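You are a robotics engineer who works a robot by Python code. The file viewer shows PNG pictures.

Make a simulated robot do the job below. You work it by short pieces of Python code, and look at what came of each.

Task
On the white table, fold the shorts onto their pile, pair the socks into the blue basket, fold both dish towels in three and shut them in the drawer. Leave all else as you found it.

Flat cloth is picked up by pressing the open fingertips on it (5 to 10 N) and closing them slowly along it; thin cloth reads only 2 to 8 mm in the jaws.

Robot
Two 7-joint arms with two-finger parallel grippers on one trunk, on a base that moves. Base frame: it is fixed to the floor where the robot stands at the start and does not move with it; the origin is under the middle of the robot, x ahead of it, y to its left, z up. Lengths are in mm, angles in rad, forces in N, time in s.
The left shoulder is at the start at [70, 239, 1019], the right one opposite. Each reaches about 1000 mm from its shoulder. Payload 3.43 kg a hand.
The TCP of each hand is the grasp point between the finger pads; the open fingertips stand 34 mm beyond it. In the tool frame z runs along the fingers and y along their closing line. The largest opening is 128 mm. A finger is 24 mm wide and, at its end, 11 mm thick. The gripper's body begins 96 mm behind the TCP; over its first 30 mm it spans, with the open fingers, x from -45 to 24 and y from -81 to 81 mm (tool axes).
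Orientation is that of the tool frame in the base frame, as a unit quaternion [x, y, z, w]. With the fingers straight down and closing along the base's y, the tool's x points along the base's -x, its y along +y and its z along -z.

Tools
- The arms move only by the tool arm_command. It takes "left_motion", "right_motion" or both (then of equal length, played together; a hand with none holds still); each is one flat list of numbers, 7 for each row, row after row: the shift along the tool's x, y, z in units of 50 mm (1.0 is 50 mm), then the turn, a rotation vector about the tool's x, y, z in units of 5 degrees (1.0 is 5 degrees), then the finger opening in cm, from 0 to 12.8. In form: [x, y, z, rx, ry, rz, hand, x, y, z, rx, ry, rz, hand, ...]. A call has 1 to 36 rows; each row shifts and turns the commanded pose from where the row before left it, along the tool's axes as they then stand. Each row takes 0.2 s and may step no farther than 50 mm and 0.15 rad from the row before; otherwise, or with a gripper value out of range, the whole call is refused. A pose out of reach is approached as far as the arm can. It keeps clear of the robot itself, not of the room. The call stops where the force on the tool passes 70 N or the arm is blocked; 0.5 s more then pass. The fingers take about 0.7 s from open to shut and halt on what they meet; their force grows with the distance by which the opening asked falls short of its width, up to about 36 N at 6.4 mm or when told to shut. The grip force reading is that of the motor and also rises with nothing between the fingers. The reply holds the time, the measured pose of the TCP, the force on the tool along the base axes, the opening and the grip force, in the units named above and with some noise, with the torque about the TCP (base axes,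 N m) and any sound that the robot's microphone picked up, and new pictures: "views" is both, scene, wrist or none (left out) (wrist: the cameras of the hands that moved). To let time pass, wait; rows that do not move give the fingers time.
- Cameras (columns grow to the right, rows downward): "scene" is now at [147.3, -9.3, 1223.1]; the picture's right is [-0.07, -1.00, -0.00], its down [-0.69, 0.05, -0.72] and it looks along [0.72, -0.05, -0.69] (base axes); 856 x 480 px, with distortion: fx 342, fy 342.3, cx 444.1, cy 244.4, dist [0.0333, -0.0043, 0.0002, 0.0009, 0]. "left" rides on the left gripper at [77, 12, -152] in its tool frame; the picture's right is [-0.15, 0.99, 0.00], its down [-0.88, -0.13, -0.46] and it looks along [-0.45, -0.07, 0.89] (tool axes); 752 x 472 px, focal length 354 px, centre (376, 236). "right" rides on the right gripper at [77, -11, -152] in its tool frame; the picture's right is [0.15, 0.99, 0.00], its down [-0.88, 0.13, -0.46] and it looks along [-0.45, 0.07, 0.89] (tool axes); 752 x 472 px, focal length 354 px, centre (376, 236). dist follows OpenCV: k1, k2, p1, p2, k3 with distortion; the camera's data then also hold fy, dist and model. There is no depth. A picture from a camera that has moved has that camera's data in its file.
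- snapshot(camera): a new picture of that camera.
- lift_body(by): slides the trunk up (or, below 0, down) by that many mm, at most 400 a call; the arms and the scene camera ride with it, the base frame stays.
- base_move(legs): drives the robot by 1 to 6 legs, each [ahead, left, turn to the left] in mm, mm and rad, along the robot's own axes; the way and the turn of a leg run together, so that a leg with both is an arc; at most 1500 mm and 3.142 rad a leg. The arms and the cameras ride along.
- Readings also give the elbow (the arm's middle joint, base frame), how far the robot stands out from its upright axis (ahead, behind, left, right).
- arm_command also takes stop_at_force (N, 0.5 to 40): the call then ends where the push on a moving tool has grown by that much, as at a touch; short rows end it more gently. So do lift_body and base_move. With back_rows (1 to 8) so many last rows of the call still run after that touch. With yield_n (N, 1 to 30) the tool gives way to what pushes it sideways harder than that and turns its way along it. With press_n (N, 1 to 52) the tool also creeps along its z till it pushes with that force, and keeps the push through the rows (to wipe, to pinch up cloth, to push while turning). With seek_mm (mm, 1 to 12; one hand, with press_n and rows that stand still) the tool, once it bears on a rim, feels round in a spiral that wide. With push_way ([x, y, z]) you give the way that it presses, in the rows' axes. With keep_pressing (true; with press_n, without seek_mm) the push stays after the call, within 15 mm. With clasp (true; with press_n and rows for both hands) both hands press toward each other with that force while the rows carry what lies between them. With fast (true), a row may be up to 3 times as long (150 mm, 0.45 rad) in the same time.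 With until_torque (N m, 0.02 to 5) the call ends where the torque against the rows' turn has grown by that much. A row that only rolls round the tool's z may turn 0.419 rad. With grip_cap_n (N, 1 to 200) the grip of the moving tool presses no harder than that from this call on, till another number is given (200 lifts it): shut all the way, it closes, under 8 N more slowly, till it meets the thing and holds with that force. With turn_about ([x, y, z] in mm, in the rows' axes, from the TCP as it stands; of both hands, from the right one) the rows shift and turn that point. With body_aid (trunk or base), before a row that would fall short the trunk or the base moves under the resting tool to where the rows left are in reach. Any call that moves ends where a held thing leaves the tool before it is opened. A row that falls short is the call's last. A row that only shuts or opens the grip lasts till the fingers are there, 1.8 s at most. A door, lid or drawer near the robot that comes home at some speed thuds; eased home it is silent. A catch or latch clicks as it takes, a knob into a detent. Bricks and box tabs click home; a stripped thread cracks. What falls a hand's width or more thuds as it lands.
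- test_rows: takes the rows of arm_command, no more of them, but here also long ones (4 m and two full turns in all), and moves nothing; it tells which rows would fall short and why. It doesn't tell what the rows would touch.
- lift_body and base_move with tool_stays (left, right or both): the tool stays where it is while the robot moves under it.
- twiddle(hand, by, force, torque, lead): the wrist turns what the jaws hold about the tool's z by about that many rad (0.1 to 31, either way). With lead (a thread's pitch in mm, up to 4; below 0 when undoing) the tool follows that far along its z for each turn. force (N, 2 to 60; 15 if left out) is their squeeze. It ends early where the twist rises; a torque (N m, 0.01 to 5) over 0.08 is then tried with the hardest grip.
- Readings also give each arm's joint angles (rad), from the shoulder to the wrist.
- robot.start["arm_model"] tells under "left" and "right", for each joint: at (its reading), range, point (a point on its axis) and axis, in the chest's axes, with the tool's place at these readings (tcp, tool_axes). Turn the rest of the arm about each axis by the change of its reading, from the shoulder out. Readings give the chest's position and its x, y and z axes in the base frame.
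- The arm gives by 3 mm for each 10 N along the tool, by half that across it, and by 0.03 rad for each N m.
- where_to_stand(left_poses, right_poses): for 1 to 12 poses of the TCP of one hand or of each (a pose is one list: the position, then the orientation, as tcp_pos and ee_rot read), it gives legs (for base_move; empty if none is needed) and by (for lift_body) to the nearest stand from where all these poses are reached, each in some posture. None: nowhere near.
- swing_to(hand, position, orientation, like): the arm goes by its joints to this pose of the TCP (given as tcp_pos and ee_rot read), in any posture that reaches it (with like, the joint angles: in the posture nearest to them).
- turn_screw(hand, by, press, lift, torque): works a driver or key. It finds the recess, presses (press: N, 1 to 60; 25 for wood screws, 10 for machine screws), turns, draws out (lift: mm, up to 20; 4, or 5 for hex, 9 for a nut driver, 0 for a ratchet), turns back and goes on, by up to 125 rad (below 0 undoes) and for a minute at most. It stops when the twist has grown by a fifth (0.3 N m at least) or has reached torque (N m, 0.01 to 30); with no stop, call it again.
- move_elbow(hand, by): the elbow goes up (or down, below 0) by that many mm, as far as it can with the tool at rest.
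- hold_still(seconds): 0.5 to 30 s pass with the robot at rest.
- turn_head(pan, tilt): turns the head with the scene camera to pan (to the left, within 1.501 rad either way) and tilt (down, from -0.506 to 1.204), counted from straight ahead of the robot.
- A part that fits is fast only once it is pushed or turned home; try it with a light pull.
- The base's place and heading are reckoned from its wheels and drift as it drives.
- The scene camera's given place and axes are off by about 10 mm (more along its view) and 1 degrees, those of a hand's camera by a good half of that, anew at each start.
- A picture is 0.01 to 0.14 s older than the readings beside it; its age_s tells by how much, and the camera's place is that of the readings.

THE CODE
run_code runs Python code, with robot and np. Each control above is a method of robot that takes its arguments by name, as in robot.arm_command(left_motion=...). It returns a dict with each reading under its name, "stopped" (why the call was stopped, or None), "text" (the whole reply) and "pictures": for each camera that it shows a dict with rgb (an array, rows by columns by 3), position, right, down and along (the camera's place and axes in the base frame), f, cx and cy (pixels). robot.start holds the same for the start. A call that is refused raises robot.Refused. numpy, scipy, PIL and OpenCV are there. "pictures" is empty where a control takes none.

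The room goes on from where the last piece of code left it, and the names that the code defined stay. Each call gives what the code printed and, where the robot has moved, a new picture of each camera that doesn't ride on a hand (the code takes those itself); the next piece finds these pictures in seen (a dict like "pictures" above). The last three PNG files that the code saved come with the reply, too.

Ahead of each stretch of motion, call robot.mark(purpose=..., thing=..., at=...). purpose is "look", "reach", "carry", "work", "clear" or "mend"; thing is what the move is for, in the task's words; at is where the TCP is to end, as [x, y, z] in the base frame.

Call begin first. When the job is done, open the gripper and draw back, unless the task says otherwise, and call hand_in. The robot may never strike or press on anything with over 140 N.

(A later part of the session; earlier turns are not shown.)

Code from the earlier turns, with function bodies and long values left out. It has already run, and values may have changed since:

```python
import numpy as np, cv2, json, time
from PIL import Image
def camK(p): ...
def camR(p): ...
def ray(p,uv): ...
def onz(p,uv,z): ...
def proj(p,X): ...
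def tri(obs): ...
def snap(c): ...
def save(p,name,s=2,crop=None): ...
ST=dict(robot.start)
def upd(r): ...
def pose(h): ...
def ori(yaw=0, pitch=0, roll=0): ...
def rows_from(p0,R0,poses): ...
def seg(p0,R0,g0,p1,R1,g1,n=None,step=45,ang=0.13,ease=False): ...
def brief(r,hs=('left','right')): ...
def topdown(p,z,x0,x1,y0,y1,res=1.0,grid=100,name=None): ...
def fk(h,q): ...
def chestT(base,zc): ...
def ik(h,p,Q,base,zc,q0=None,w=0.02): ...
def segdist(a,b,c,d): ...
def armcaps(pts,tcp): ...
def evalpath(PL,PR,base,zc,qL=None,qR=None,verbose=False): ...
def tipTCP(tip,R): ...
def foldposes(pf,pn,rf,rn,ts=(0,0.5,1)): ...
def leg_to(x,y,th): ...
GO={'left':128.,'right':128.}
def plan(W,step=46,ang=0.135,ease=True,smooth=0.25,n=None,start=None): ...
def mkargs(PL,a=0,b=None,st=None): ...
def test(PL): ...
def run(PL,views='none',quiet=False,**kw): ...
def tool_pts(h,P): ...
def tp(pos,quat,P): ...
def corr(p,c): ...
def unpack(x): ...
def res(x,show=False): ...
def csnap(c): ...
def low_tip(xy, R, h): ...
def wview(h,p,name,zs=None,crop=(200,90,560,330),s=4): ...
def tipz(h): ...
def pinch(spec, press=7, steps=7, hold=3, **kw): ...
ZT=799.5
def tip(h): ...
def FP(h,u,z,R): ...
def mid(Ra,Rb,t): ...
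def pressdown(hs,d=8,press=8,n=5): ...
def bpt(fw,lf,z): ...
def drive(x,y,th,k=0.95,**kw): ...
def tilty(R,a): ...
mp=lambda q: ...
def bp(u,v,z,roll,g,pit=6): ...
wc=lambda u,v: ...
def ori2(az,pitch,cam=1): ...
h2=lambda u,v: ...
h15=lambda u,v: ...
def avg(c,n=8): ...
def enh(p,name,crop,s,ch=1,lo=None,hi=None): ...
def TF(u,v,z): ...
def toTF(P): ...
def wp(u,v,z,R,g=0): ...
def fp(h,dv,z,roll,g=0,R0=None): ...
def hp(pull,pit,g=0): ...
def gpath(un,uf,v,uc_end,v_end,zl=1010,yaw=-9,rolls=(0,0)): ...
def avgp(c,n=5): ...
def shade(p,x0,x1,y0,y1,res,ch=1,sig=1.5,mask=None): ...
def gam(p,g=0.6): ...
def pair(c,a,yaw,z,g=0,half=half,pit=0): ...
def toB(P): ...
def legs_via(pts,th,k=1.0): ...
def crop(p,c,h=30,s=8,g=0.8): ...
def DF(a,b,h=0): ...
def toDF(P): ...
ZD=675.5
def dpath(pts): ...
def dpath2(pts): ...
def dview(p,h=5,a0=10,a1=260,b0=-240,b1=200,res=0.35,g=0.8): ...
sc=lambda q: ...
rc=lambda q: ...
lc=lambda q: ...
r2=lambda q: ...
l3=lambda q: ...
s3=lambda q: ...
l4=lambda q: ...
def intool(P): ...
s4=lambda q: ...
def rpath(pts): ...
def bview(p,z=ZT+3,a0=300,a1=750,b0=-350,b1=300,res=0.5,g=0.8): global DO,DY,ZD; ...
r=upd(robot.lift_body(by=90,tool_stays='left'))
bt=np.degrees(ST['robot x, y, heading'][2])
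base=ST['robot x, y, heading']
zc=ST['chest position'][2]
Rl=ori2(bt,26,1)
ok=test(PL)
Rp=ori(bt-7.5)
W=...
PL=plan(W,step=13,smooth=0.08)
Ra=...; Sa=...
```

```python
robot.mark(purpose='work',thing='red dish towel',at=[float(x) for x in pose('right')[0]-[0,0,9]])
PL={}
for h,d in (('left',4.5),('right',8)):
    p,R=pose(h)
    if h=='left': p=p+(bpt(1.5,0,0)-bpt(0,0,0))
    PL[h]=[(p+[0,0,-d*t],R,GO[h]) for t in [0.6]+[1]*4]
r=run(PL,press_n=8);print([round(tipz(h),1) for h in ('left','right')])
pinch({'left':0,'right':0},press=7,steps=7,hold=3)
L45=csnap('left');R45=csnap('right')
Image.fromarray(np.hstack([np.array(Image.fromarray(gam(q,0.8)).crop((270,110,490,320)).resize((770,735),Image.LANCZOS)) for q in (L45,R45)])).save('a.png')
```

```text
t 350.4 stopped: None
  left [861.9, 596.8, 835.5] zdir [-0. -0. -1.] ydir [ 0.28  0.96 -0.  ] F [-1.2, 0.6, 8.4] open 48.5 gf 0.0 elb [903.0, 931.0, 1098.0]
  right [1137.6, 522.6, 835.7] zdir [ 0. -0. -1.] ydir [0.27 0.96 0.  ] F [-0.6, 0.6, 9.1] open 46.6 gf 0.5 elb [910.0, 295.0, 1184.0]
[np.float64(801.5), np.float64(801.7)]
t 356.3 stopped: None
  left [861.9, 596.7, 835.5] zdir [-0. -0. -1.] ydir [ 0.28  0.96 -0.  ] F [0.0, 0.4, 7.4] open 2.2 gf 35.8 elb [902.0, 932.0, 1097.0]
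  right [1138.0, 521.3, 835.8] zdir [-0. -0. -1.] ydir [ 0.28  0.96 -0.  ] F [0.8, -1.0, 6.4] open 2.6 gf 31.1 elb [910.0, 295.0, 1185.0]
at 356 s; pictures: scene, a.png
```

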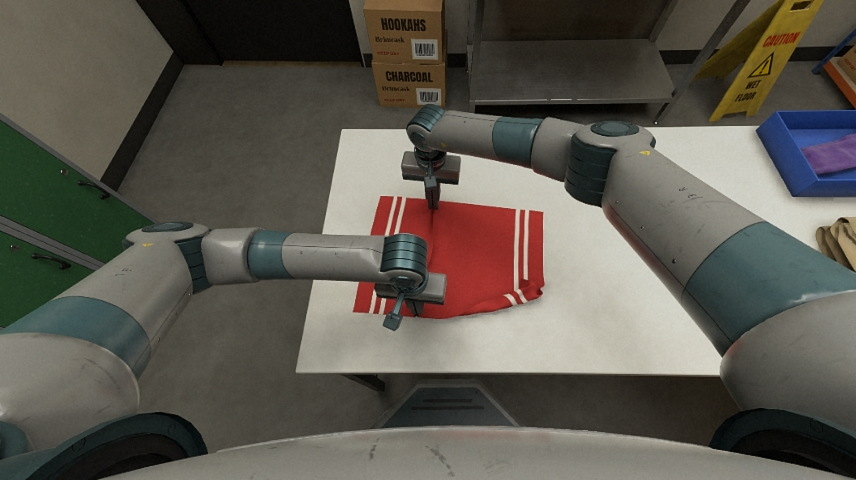

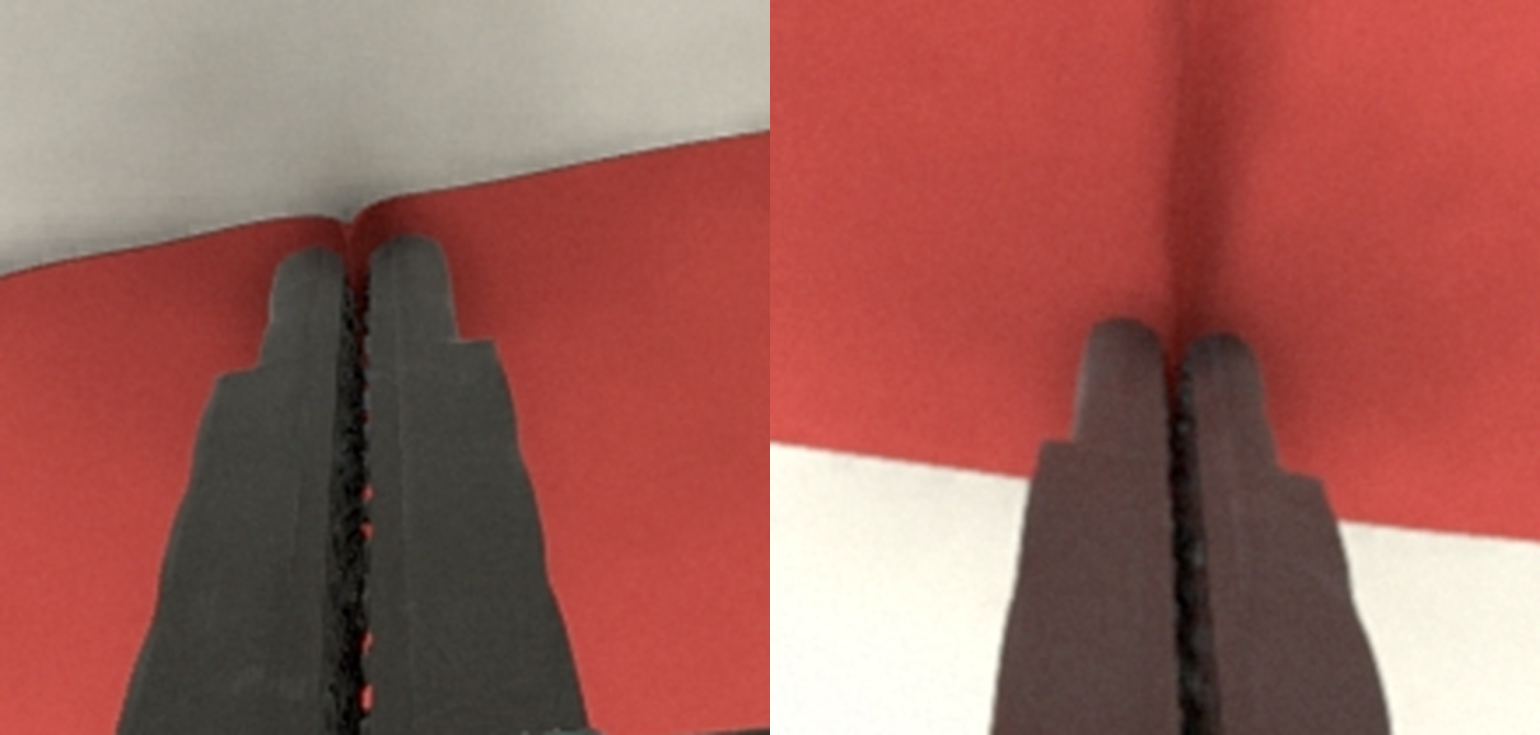

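```python
pl,Rl=pose('left');pr,Rr=pose('right')
c0=(pl+pr)/2;half=np.linalg.norm((pr-pl)[:2])/2+1;a0=np.degrees(np.arctan2(*(pr-pl)[[1,0]]));print(c0,half,a0,bt)
y0=bt-7.5
side=bpt(0,-1,0)-bpt(0,0,0)
c1=bpt(480,-70,0)
Ws=[pair(c0,a0,y0,870,half=half),pair(c0+side*35,a0,y0,1000,half=half),pair(c0+side*55,a0-4,y0-4,1095,half=half)]
for t in np.linspace(0,1,6)[1:]:
    a=a0-4+(bt-90-(a0-4))*t
    Ws.append(pair((c0+side*55)*(1-t)+c1*t,a,a-a0+y0,1095+45*min(1,t*3),half=half))
W={'left':[w[0] for w in Ws],'right':[w[1] for w in Ws]}
PL=plan(W,step=34,ang=0.11,smooth=0.12)
print(evalpath([(a,b) for a,b,c in PL['left']],[(a,b) for a,b,c in PL['right']],ST['robot x, y, heading'],zc))
print([round(np.linalg.norm(a[0]-b[0])) for a,b in zip(PL['left'],PL['right'])])
if test(PL):
    robot.mark(purpose='carry',thing='red dish towel',at=[float(x) for x in TF(20,-980,1175)])
    run(PL)
    S46=csnap('scene');L46=csnap('left');R46=csnap('right')
    save(gam(S46,0.7),'s.png',3.5,(300,120,680,330));save(gam(L46,0.8),'l.png',3,(220,40,520,300));save(R46,'r.png',1.4)
```

```text
[999.95 559.   835.65] 144.10517985034645 -15.27443208370846 -8.594366926962348
(np.float64(0.0), 252)
[287, 288, 288, 288, 288, 288, 288, 288, 288, 287, 285, 287, 286, 286, 287, 285, 287, 286, 286, 287, 285, 287, 288]
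test(23 rows): every row is in reach
t 362.4 stopped: None
  left [975.2, 582.9, 1171.6] zdir [-0.  0. -1.] ydir [ 0.99 -0.17 -0.  ] F [-0.1, -0.3, 0.0] open 2.2 gf 36.1 elb [1011.0, 917.0, 1360.0]
  right [932.4, 297.7, 1172.2] zdir [-0.  0. -1.] ydir [ 0.99 -0.16 -0.  ] F [1.1, 0.2, 0.1] open 2.6 gf 31.4 elb [789.0, -5.0, 1356.0]
at 363 s; pictures: scene, s.png, l.png, r.png
```

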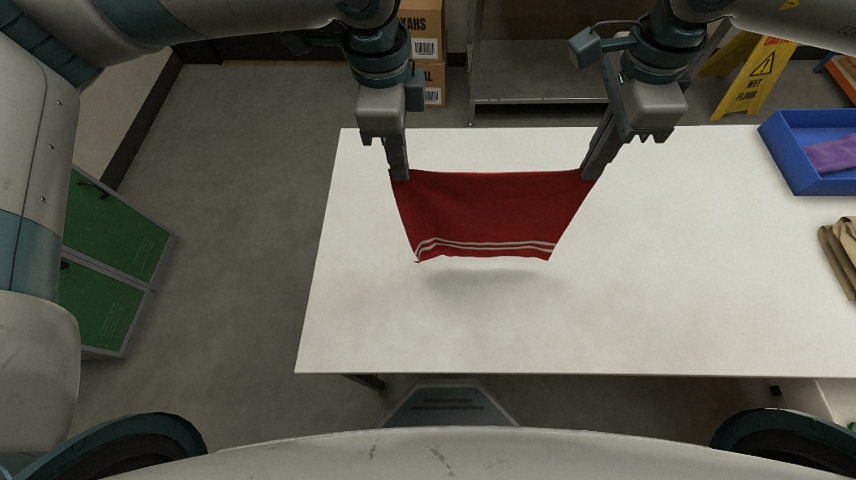

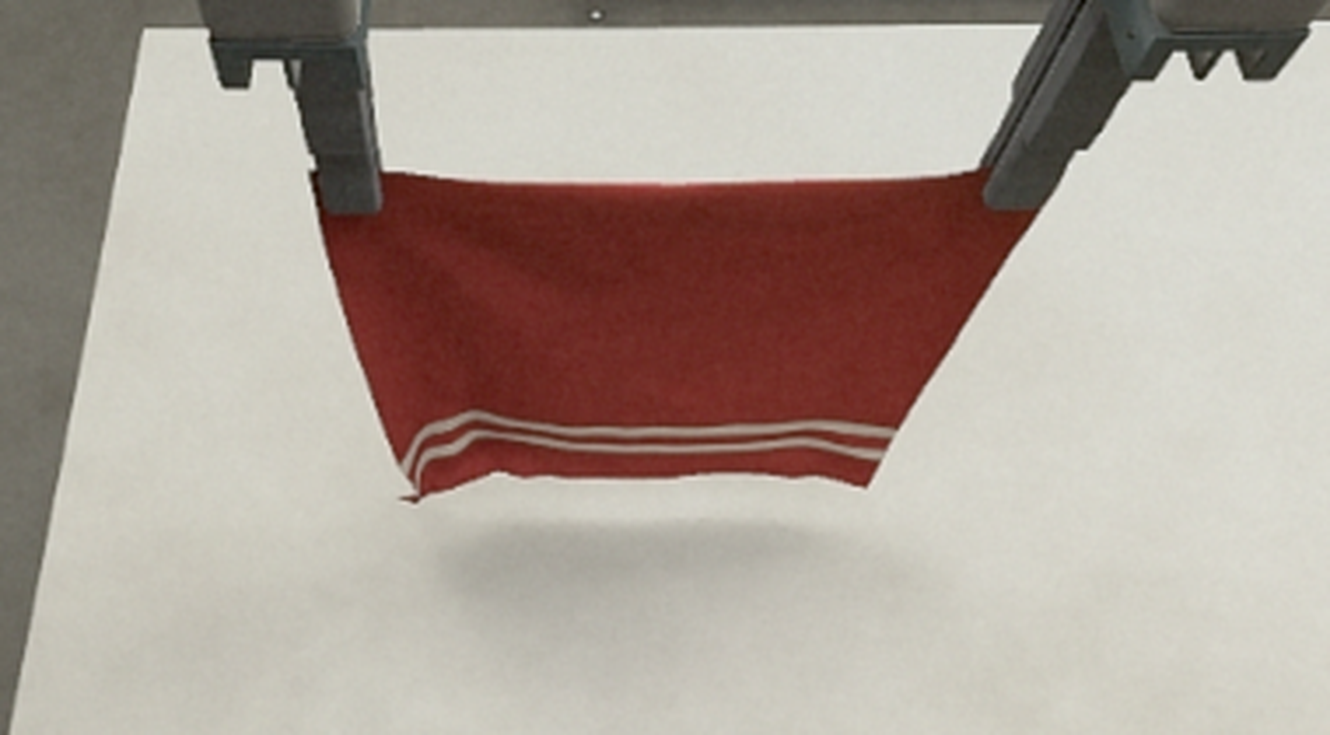

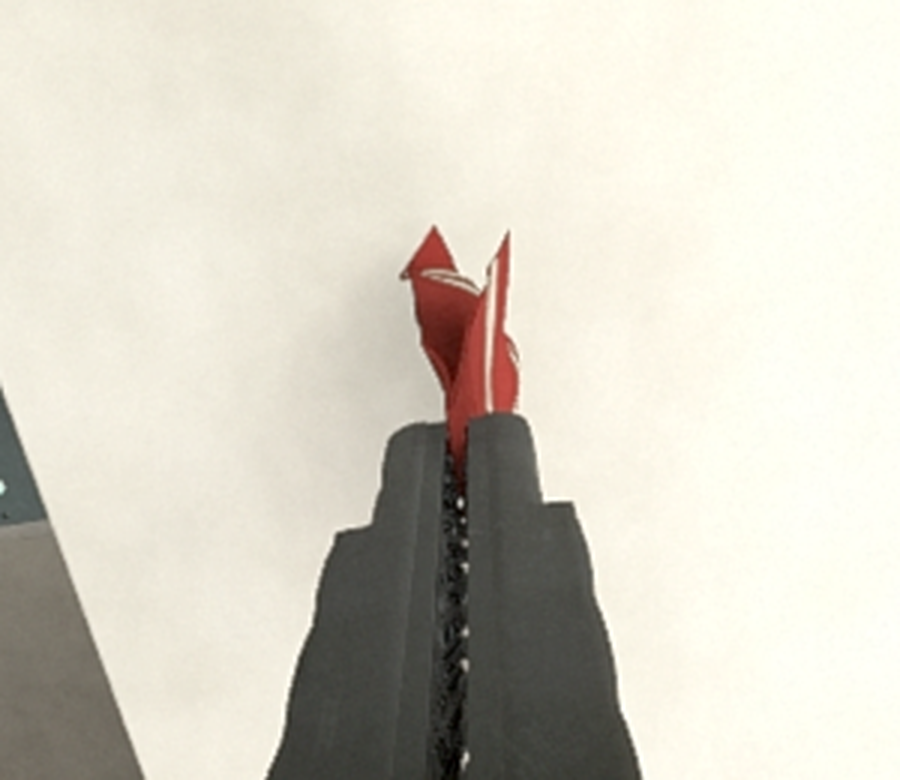

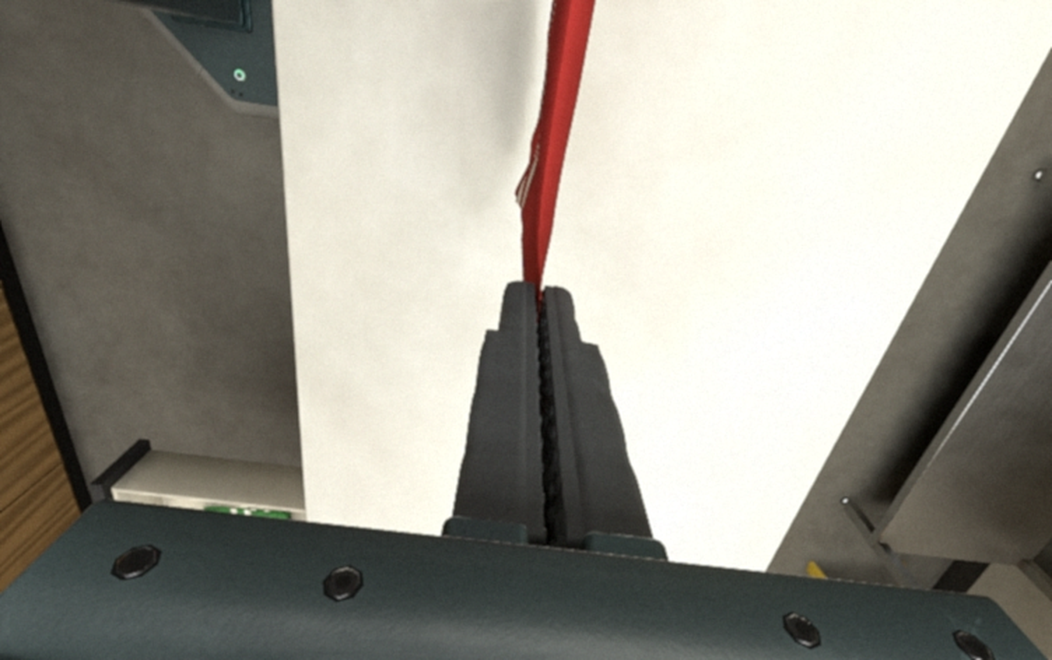

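```python
S46=csnap('scene');L46=csnap('left');R46=csnap('right')
s5=lambda q:np.array(q)/3.5+[300,120]-0.36
l5=lambda q:np.array(q)/3+[220,40]-0.33
X,e=tri([(S46,s5((400,498))),(L46,l5((434,226)))]);print('A',toB(X),e)
X,e=tri([(S46,s5((416,502))),(L46,l5((402,277)))]);print('A2',toB(X),e)
X,e=tri([(S46,s5((867,488))),(R46,np.array((517,197))/1.4)]);print('B',toB(X),e)
o=np.array(L46['position']);v=ray(L46,l5((509,230)))[0]
print([toB(o+v*(z-o[2])/v[2]) for z in (980,1000,1020)])
print(toB(tip('left')),toB(tip('right')))
print(toB(onz(S46,s5([(400,498),(497,473),(620,478),(760,475),(867,488)]),842)))
print('edge',toB(onz(S46,np.array([(295,373),(810,378)]),ZT)),'drawer left wall',toB(onz(S46,np.array([818,380]),759)))
print(toTF(ST['robot x, y, heading'][:2]))
```

```text
A [[463.9  76.8 846.1]] [0.8 0.8]
A2 [[448.8  63.6 873.2]] [1.2 1.2]
B [[ 466.8 -227.6  849.8]] [1.9 1.9]
[array([[494.8,  91.6, 980. ]]), array([[ 494.7,   95. , 1000. ]]), array([[ 494.5,   98.3, 1020. ]])]
[[ 479.7   74.4 1137.6]] [[ 480.  -213.9 1138.2]]
[[ 465.4   77.9  842. ]
 [ 483.2   14.2  842. ]
 [ 479.   -67.   842. ]
 [ 480.6 -159.5  842. ]
 [ 470.7 -228.3  842. ]]
edge [[ 234.2  319.2  799.5]
 [ 225.3 -723.5  799.5]] drawer left wall [[ 226.3 -776.8  759. ]]
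[-18.22887824 195.23370098]
at 363 s; pictures: none, as the robot has not moved
```

```python
r=upd(robot.base_move(legs=[[-325.,-490.,0.0],[-55.,-470.,0.0]]));print(r['text'])
S47=avgp('scene',4);L47=avgp('left',3);R47=avgp('right',3)
save(gam(S47,0.9),'s.png',1.8);save(gam(L47,1),'l.png',1.6);save(gam(R47,1),'r.png',1.6)
```

```text
t: 369.1
left_tcp_pos: [439.0, -327.9, 1171.3]
left_ee_rot: [0.77, 0.638, 0.0, -0.001]
left_wrist_force: [0.0, 0.2, -0.5]
left_wrist_torque: [-0.1, 0.02, 0.06]
left_opening: 2.2
left_grip_force: 36.1
left_joint angles: [1.534, 0.482, -1.407, 2.122, 1.62, -1.712, 0.049]
left_elbow: [482.0, 9.0, 1360.0]
right_tcp_pos: [389.6, -611.9, 1171.6]
right_ee_rot: [0.768, 0.641, 0.002, 0.0]
right_wrist_force: [0.7, -0.3, -0.1]
right_wrist_torque: [0.08, 0.13, 0.03]
right_opening: 2.6
right_grip_force: 30.9
right_joint angles: [1.508, 0.833, -1.36, 2.231, -1.51, 1.726, -0.161]
right_elbow: [243.0, -909.0, 1356.0]
trunk travel left (down, up): [-849.0, 91.0]
robot x, y, heading: [-45.0, -317.3, -0.164]
stands out: [550.0, 300.0, 480.0, 620.0]
chest position: [-40.2, -323.9, 1368.3]
chest axes: [[0.9862, -0.1656, -0.0035], [0.1657, 0.9862, 0.0038], [0.0029, -0.0043, 1.0]]
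head pan, tilt: [0.0, 1.098]
at 372 s; pictures: scene, s.png, l.png, r.png
```

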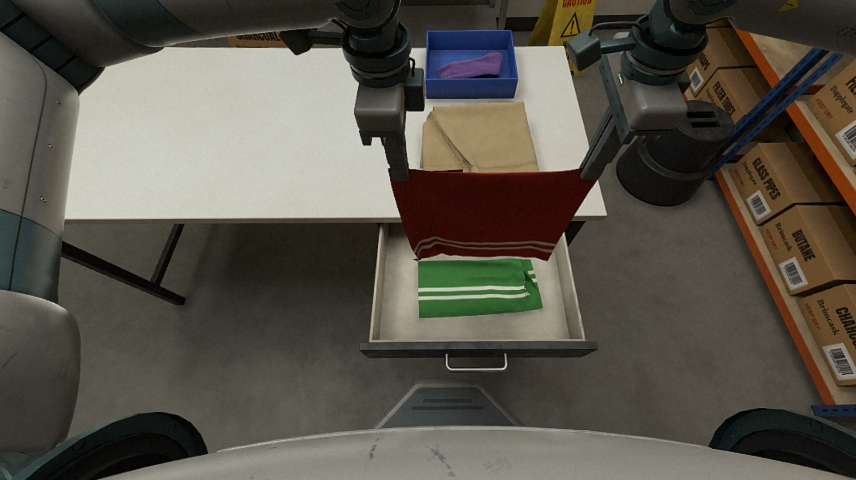

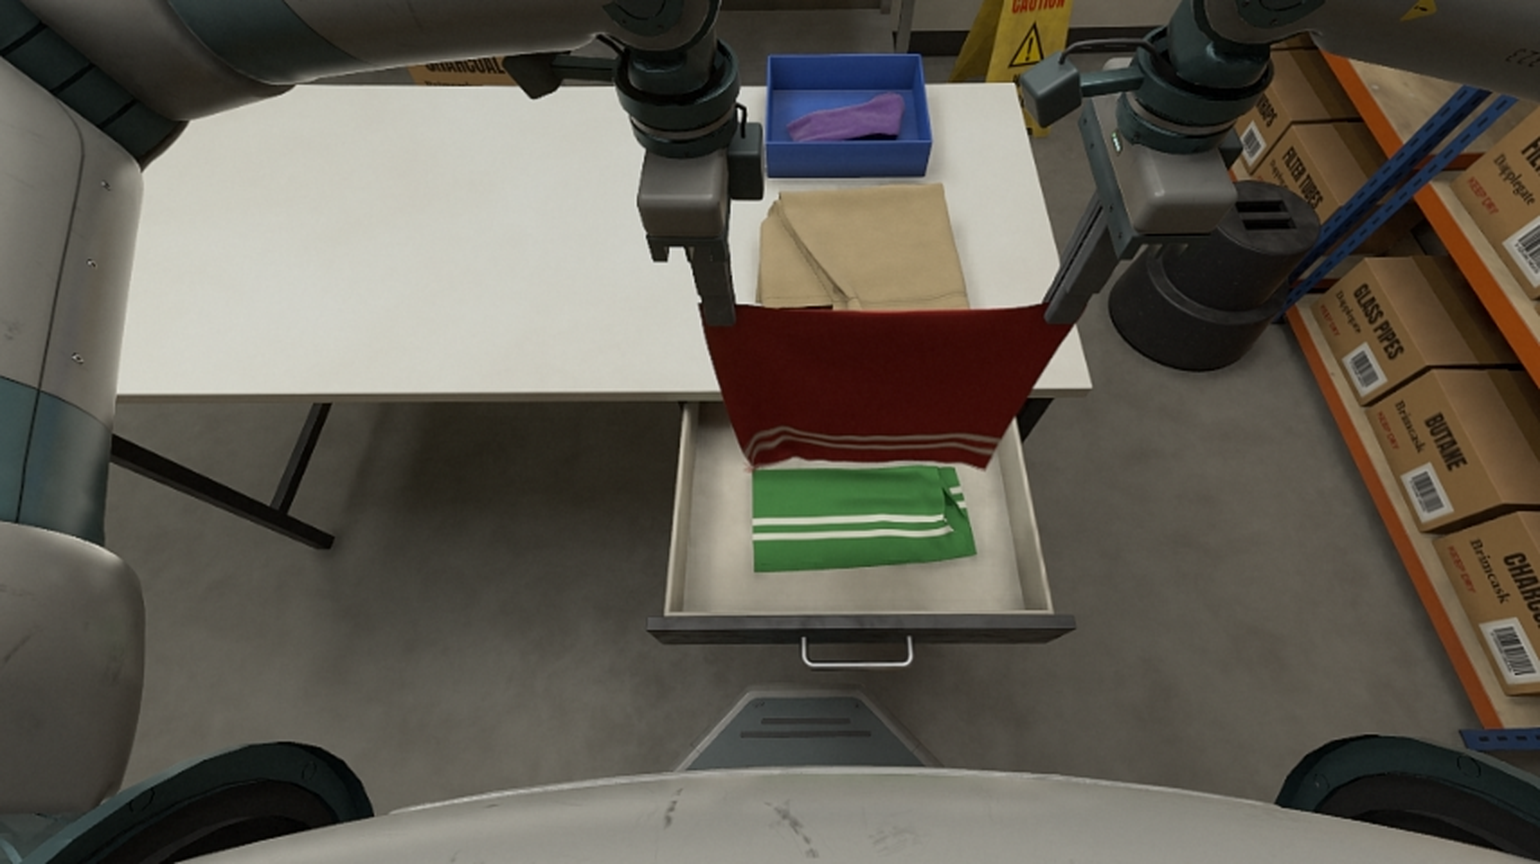

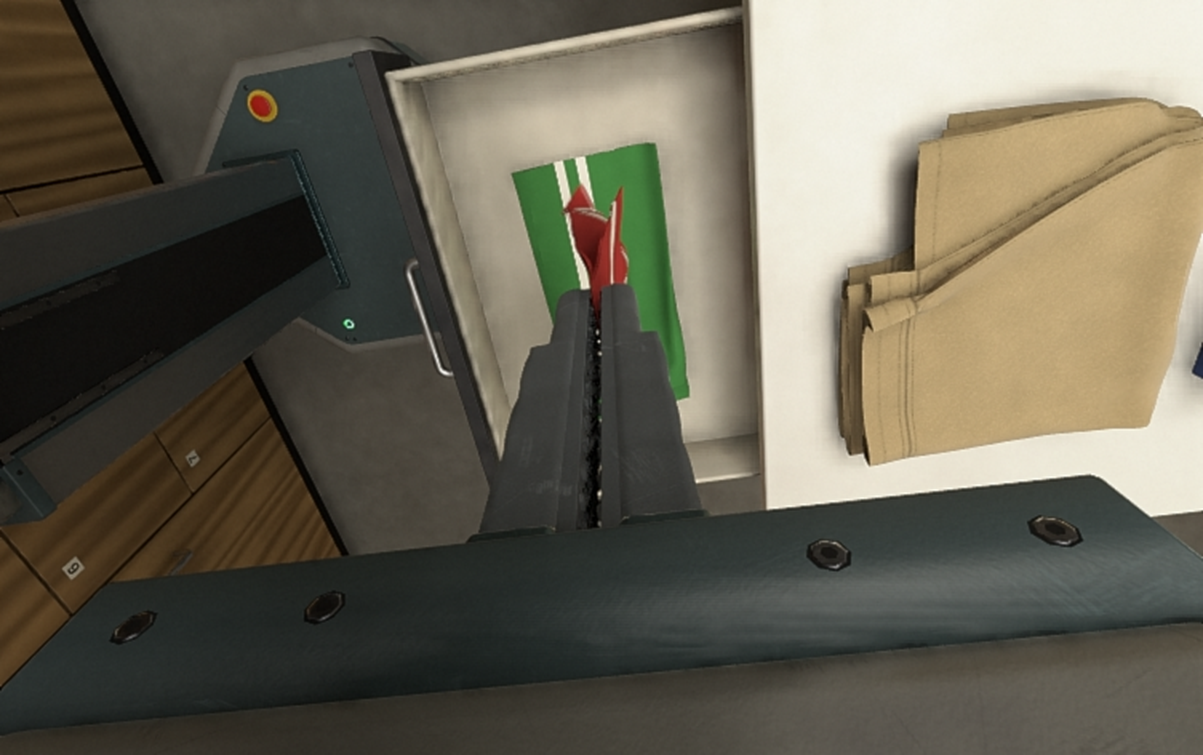

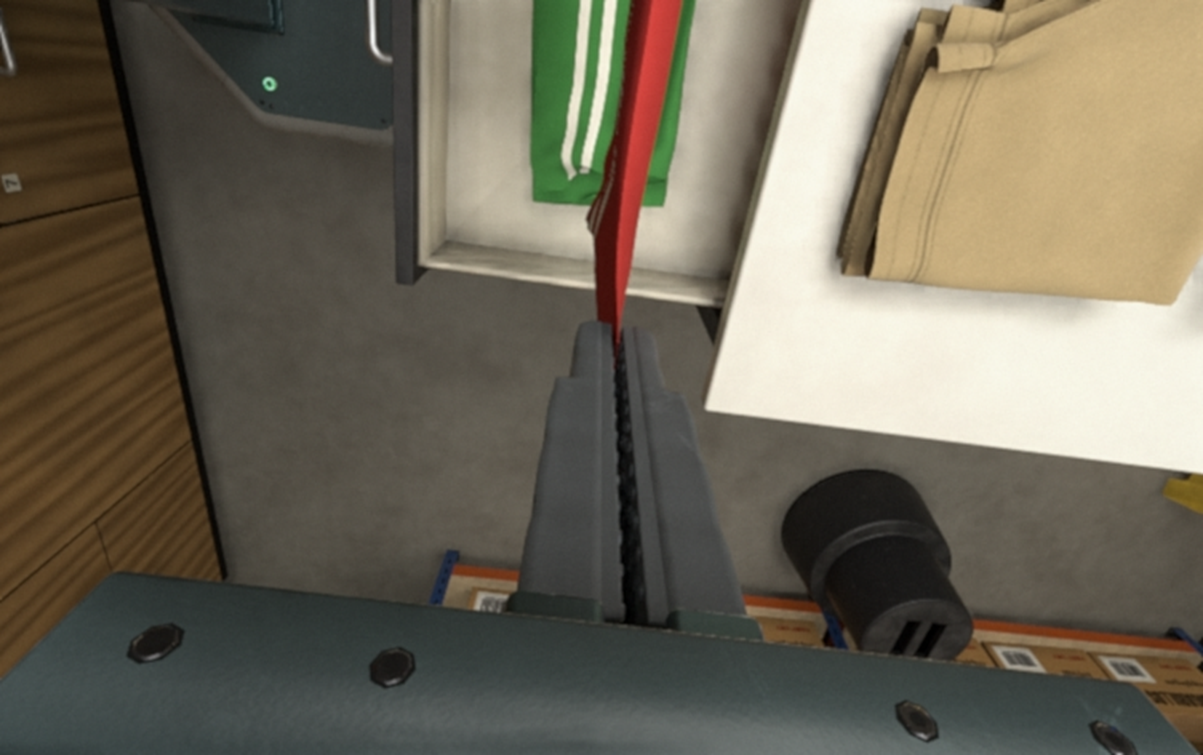

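```python
w=lambda q:np.array(q)/1.6-0.2
sS=lambda q:np.array(q)/1.8-0.2
A1,e1=tri([(S47,sS((669.5,611.5))),(L47,w((395,79)))]);A2,e2=tri([(S47,sS((1049,610))),(R47,w((426,260)))])
print(A1,e1,A2,e2)
A1=onz(L47,w((395,79)),758.7);A2=onz(R47,w((426,260)),758.7);print(A1,A2)
E1=onz(L47,w((748,2)),ZT);E2=onz(R47,w((706,409)),ZT)
DO=(A1+A2)[:2]/2
print('yaw front',np.degrees(np.arctan2(*(A1-A2)[[1,0]]))-90,'edge',np.degrees(np.arctan2(*(E1-E2)[[1,0]]))-90)
DY=round(np.degrees(np.arctan2(*(E1-E2)[[1,0]]))-90,1)
print(toDF(E1),toDF(E2))
print(toDF(onz(L47,w([(512,173),(654,142)]),ZD+5)).round(),toDF(onz(R47,w([(533,202),(664,206)]),ZD+4)).round())
print(toDF(tip('left')),toDF(tip('right')),toDF(np.r_[ST['robot x, y, heading'][:2],0]))
```

```text
[ 289.6 -197.6  755.9] [0.3 0.3] [ 207.6 -673.5  757. ] [0.4 0.4]
[ 290.50822248 -198.15779383  758.7       ] [ 208.01829496 -673.49782119  758.7       ]
yaw front -9.844991344062066 edge -9.464852553019554
[299.99413446 244.83607399 124.        ] [ 300.357072   -346.80823282  124.        ]
[[ 70. 139.   5.]
 [224. 145.   5.]] [[  92. -185.    4.]
 [ 233. -169.    4.]]
[169.26995604 137.80772138 461.800068  ] [ 167.5609657  -150.39207892  462.10027181] [-309.79034599   68.33482359 -675.5       ]
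at 372 s; pictures: none, as the robot has not moved
```

```python
SEP=288.2;BL=126
def dpath3(pts,sk=12):
    W={'left':[],'right':[]}
    for a,h,pit,g in pts:
        R=ori2(DY+1.5,pit,1)
        W['left'].append((tipTCP(DF(a,BL,h),R),R,g));W['right'].append((tipTCP(DF(a+sk,BL-np.sqrt(SEP**2-sk**2),h),R),R,g))
    return W
Q1=[(80,372,-7,0),(62,332,-10,0),(68,312,-10,0),(88,296,-10,0),(125,272,-9,0),(170,228,-7,0),(210,185,-3,0),(227,163,0,0)]
Q2=[(199,153,1,0),(153,107,4,0),(111,58,7,0),(89,27,9,0)]
test(plan(dpath3(Q1+Q2),step=30))
PL=plan(dpath3(Q1),step=22,smooth=0.15)
print(evalpath([(a,b) for a,b,c in PL['left']],[(a,b) for a,b,c in PL['right']],ST['robot x, y, heading'],1368))
if test(PL):
    robot.mark(purpose='work',thing='red dish towel',at=[float(x) for x in PL['right'][-1][0]])
    run(PL)
    S48=csnap('scene');L48=csnap('left');R48=csnap('right')
    save(gam(S48,0.7),'s.png',5,(350,180,610,370));save(gam(R48,0.9),'r.png',1.6);save(gam(L48,0.8),'l.png',1.6)
```

```text
test(22 rows): every row is in reach
(np.float64(0.0), 288)
test(20 rows): every row is in reach
t 376.1 stopped: None
  left [494.1, -347.8, 872.3] zdir [-0. -0. -1.] ydir [ 0.99 -0.14 -0.  ] F [-0.2, 0.5, 0.2] open 2.2 gf 36.0 elb [450.0, -20.0, 1193.0]
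  right [458.6, -634.4, 872.8] zdir [-0.  0. -1.] ydir [ 0.99 -0.14 -0.  ] F [0.8, 0.9, 0.4] open 2.6 gf 30.7 elb [238.0, -874.0, 1208.0]
at 377 s; pictures: scene, s.png, r.png, l.png
```

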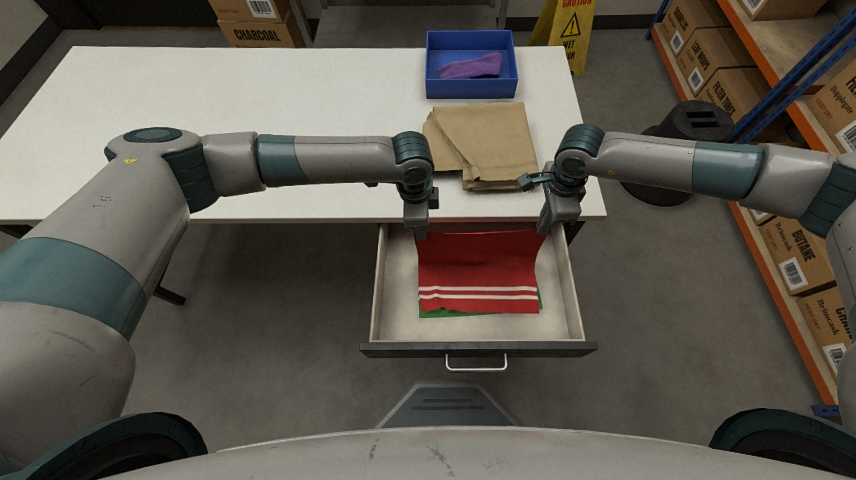

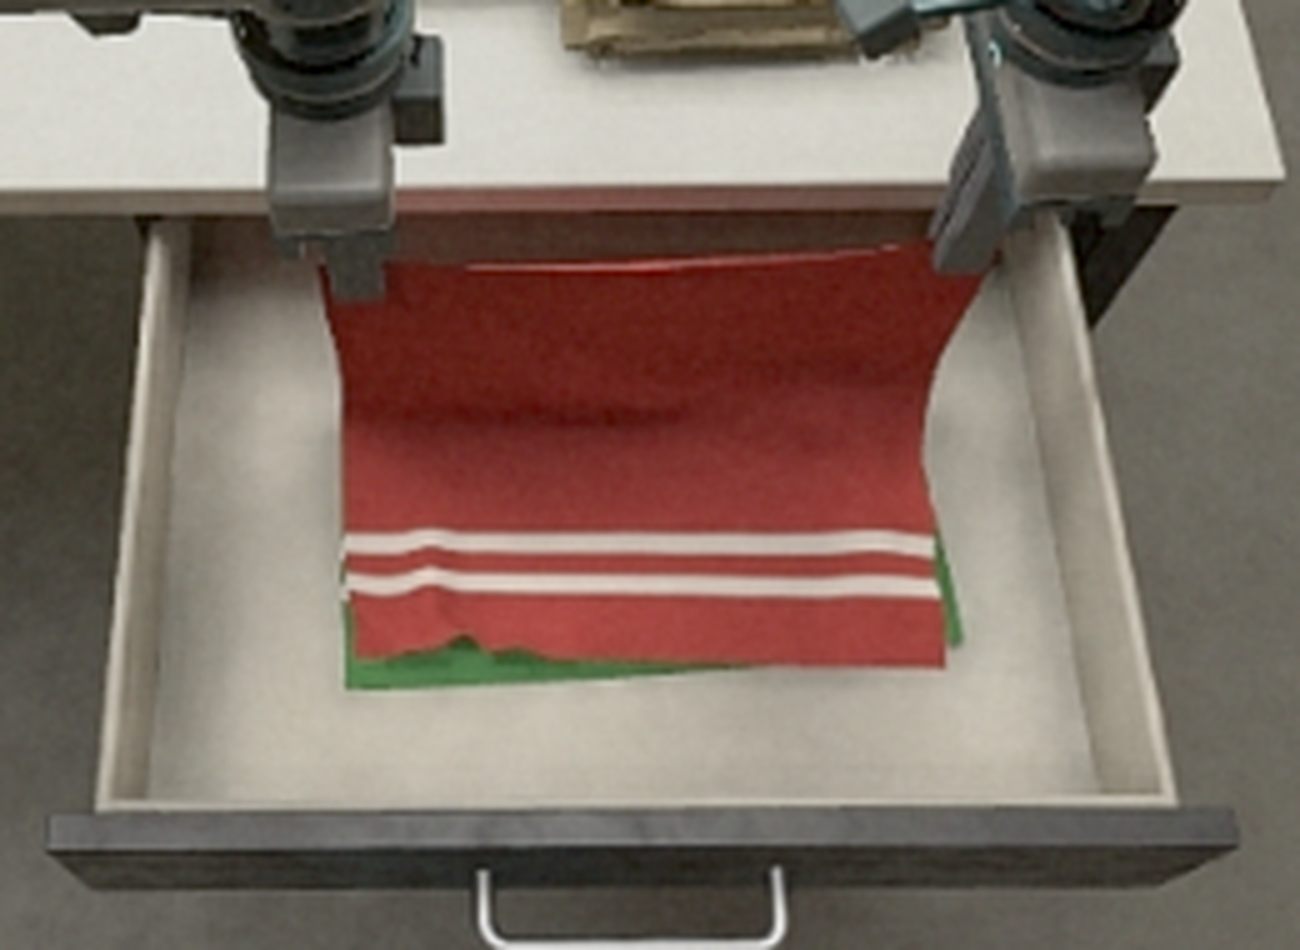

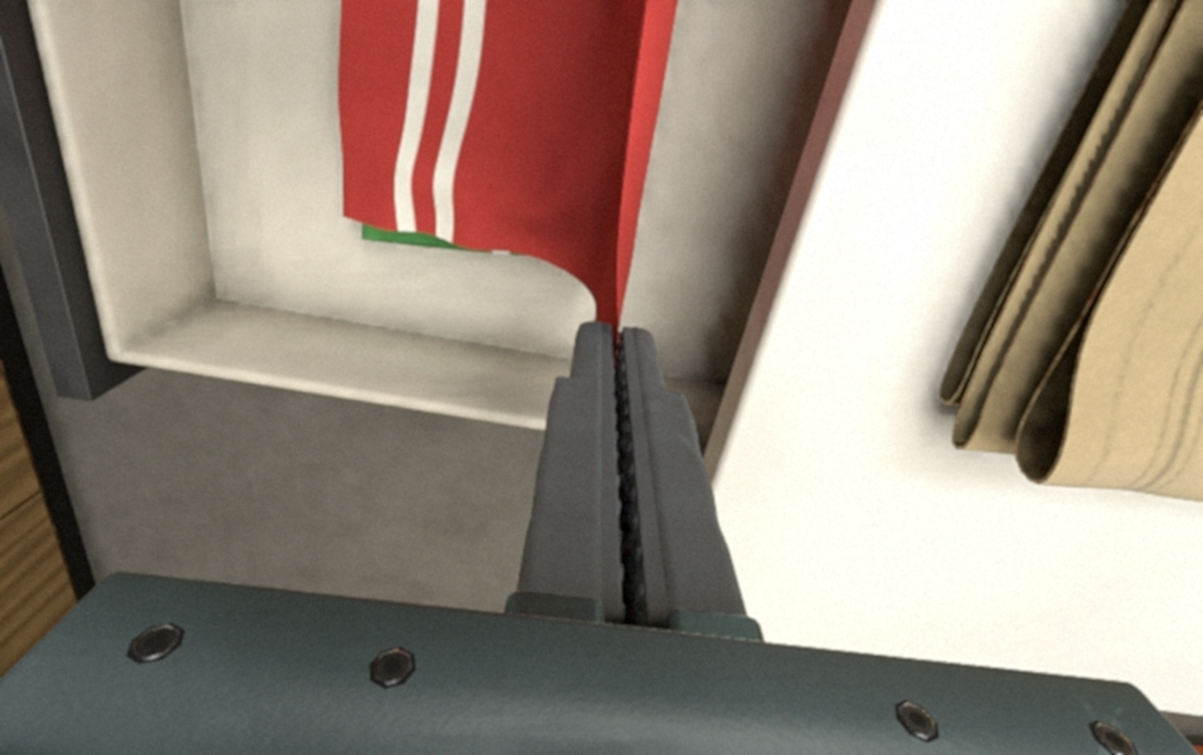

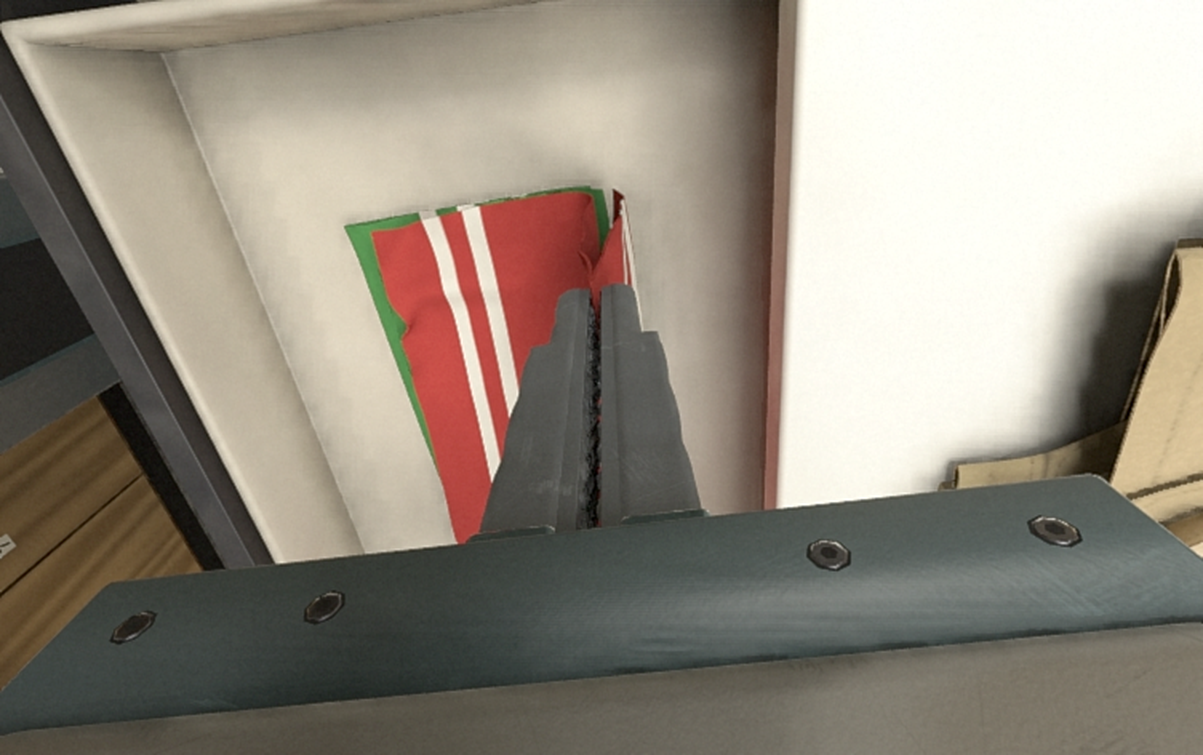

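```python
eL=toDF(onz(L48,w((372,234)),ZD+12));eR=toDF(onz(R48,w((344,215)),ZD+8));print(eL.round(),eR.round())
aL=float(np.clip(eL[0]+11,85,102));aR=float(np.clip(eR[0]+14,85,104));print(aL,aR)
W={'left':[],'right':[]}
for t,h,pit in [(0.2,153,1),(0.535,107,4),(0.84,58,7),(1.0,27,10)]:
    R=ori2(DY+1.5*(1-t),pit,1)
    al=227+(aL-227)*t;ar=239+(aR-239)*t
    W['left'].append((tipTCP(DF(al,BL,h),R),R,0));W['right'].append((tipTCP(DF(ar,BL-SEP,h+2*t),R),R,0))
PL=plan(W,step=19,smooth=0.15)
if test(PL):
    robot.mark(purpose='work',thing='red dish towel',at=[float(x) for x in PL['right'][-1][0]])
    run(PL)
    S49=csnap('scene');L49=csnap('left');R49=csnap('right')
    save(gam(S49,0.7),'s.png',5,(350,180,610,370));save(gam(R49,0.9),'r.png',1.6);save(gam(L49,0.8),'l.png',1.6)
```

```text
[ 91. 136.  12.] [  85. -171.    8.]
101.628462466264 98.55315890017872
test(12 rows): every row is in reach
t 380.4 stopped: None
  left [364.4, -327.4, 735.5] zdir [ 0.17 -0.03 -0.98] ydir [ 0.97 -0.17  0.17] F [0.1, 0.7, 0.1] open 2.2 gf 36.0 elb [381.0, -10.0, 1090.0]
  right [314.3, -611.3, 737.3] zdir [ 0.17 -0.03 -0.98] ydir [ 0.97 -0.16  0.18] F [0.9, 1.2, 0.7] open 2.6 gf 31.7 elb [147.0, -880.0, 1122.0]
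at 380 s; pictures: scene, s.png, r.png, l.png
```

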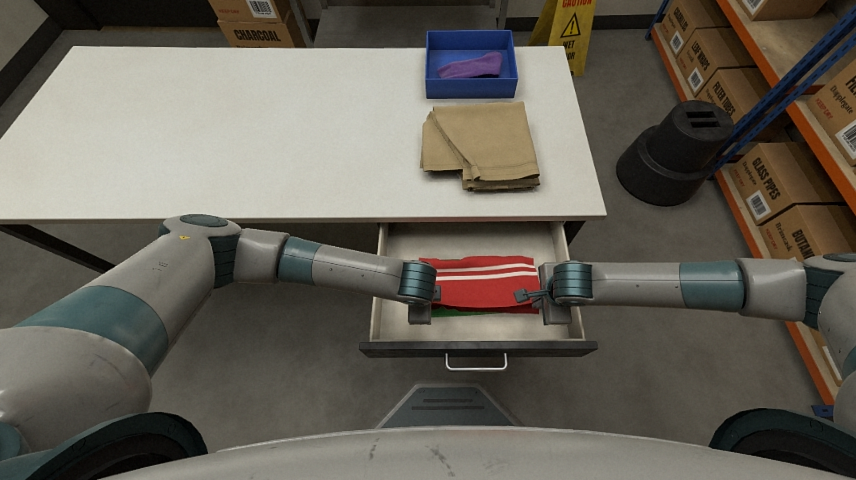

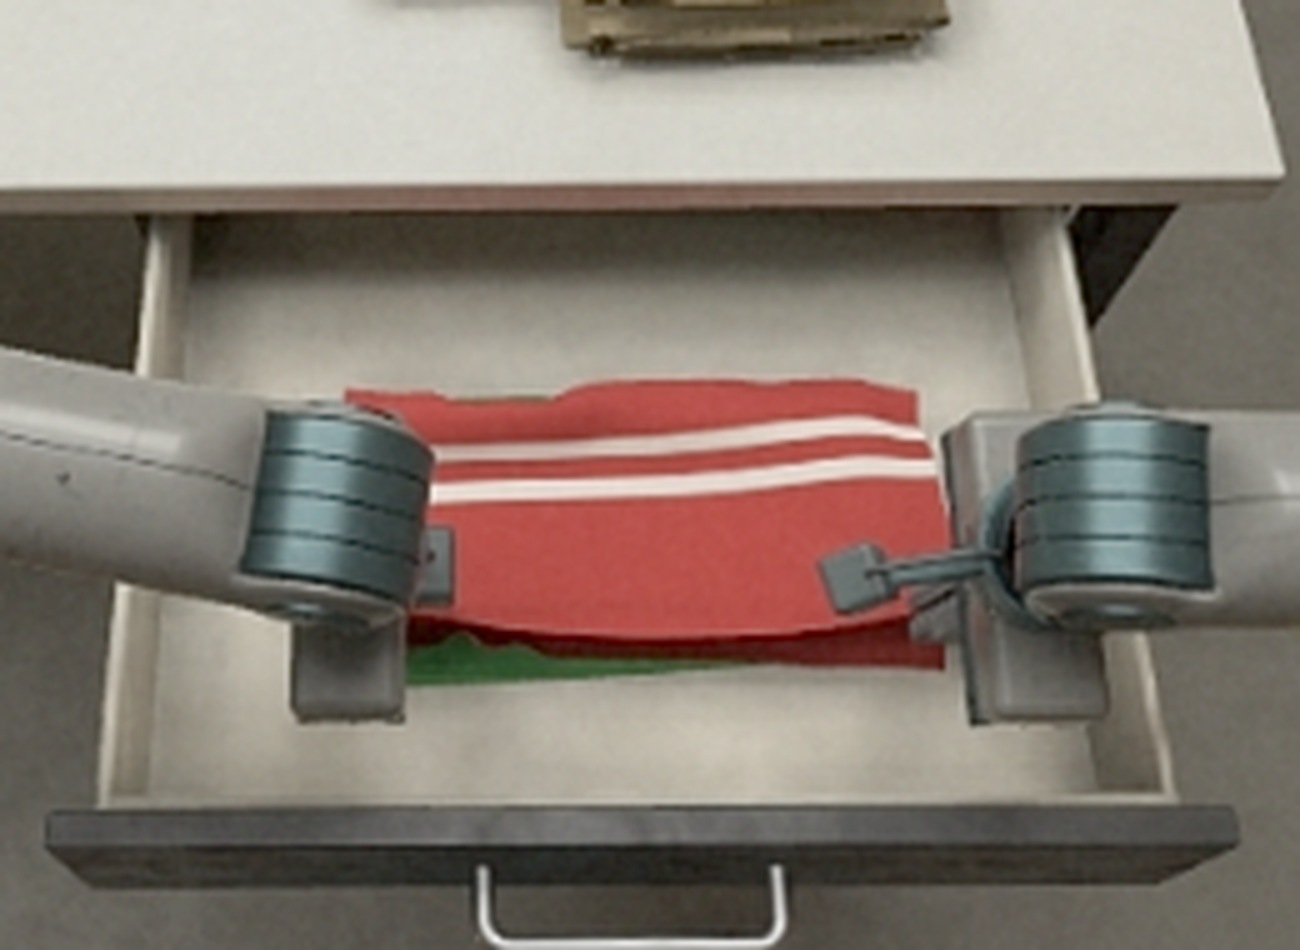

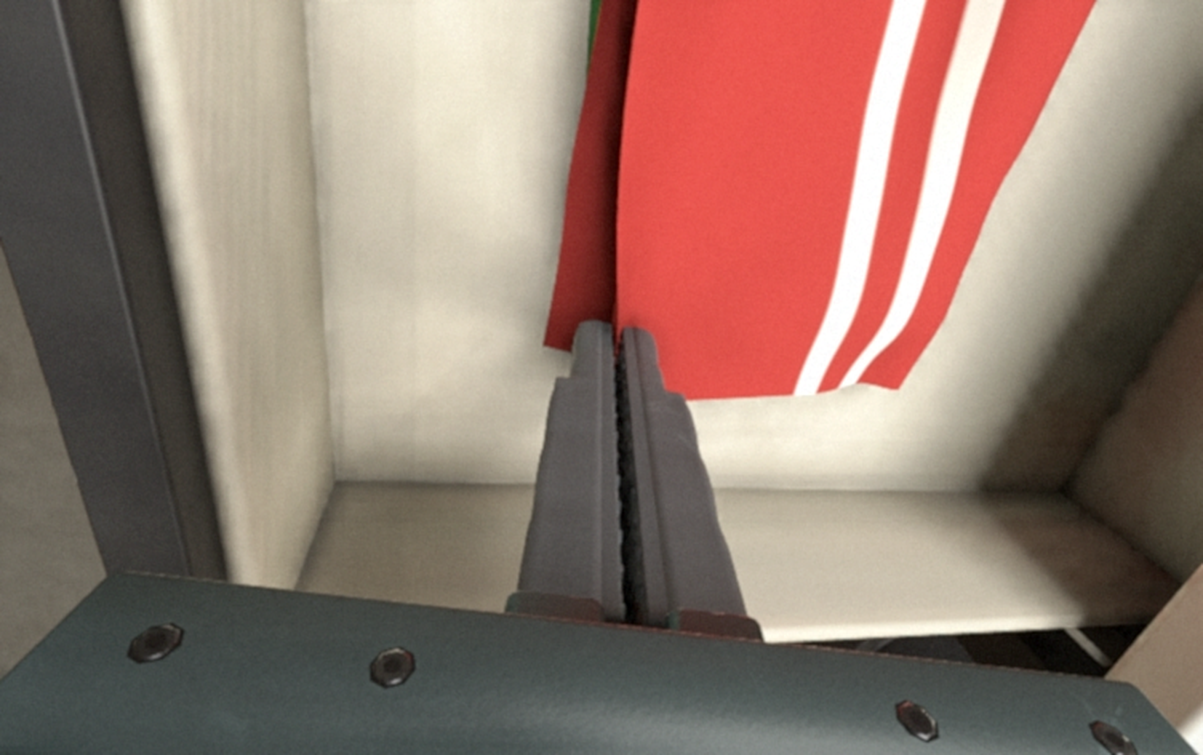

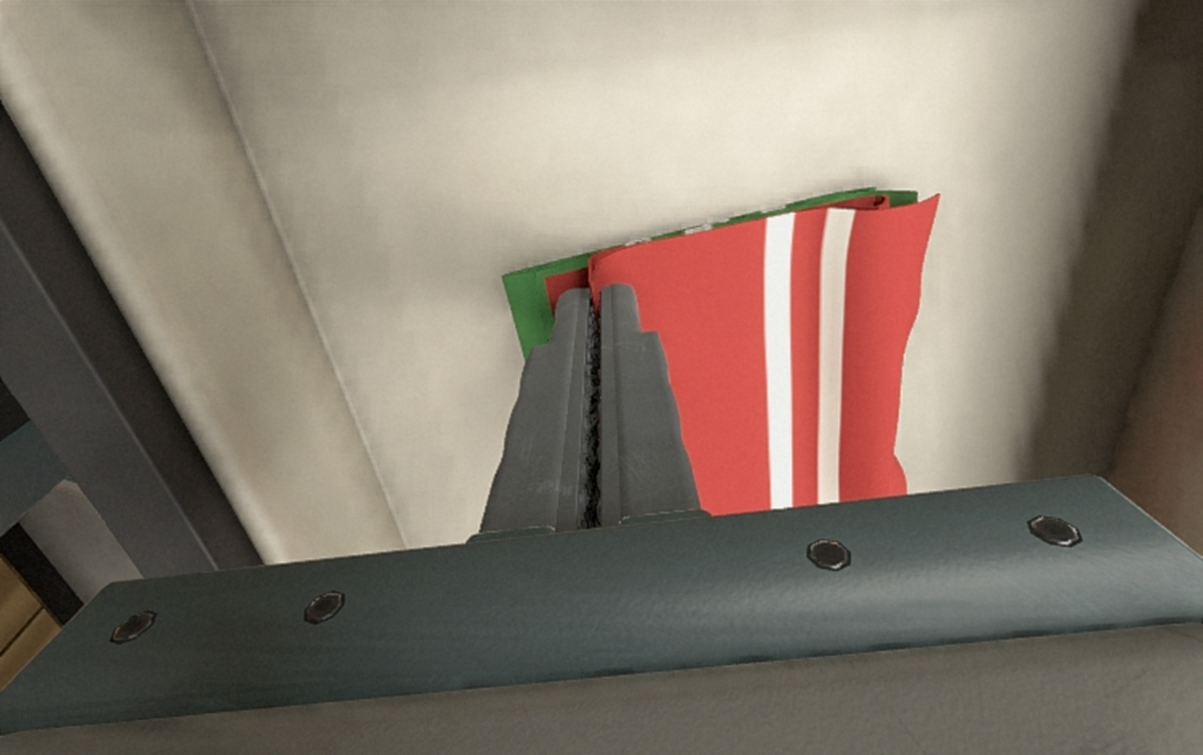

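```python
pl,Rl=pose('left');pr,Rr=pose('right')
robot.mark(purpose='clear',thing='red dish towel',at=[float(x) for x in pr+[0,0,110]])
run({'left':[(pl,Rl,24)],'right':[(pr,Rr,24)]})
R0=ori2(DY,3,1)
W={'left':[(pl-Rl.apply([0,0,1])*35,Rl,24),(tipTCP(DF(70,126,135),R0),R0,24)],'right':[(pr-Rr.apply([0,0,1])*35,Rr,24),(tipTCP(DF(80,-190,135),R0),R0,24)]}
PL=plan(W,step=30)
if test(PL):
    run(PL)
    Sa=avgp('scene',6);Ra=avgp('right',3);La=avgp('left',3)
    Image.fromarray(np.vstack([dview(Sa,h=15,a0=30,a1=280,res=0.4),dview(La,h=15,a0=30,a1=280,res=0.4)])).save('a.png')
    save(gam(Ra,0.9),'r.png',1.6);save(gam(La,0.8),'l.png',1.6)
```

```text
t 381.0 stopped: None
  left [365.2, -327.2, 735.7] zdir [ 0.17 -0.03 -0.98] ydir [ 0.97 -0.17  0.17] F [-0.1, 1.0, -0.1] open 24.4 gf 0.0 elb [382.0, -10.0, 1091.0]
  right [314.5, -612.1, 737.4] zdir [ 0.17 -0.03 -0.98] ydir [ 0.97 -0.16  0.18] F [1.1, 0.7, 0.8] open 24.4 gf 0.1 elb [147.0, -880.0, 1123.0]
test(5 rows): every row is in reach
t 382.5 stopped: None
  left [336.3, -322.3, 843.8] zdir [ 0.05 -0.01 -1.  ] ydir [ 0.98 -0.17  0.05] F [-0.2, 1.1, -0.6] open 24.4 gf 0.1 elb [411.0, 3.0, 1134.0]
  right [294.6, -635.6, 843.9] zdir [ 0.05 -0.01 -1.  ] ydir [ 0.98 -0.16  0.05] F [1.2, 0.3, 0.2] open 24.4 gf 0.2 elb [140.0, -923.0, 1185.0]
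at 383 s; pictures: scene, a.png, r.png, l.png
```

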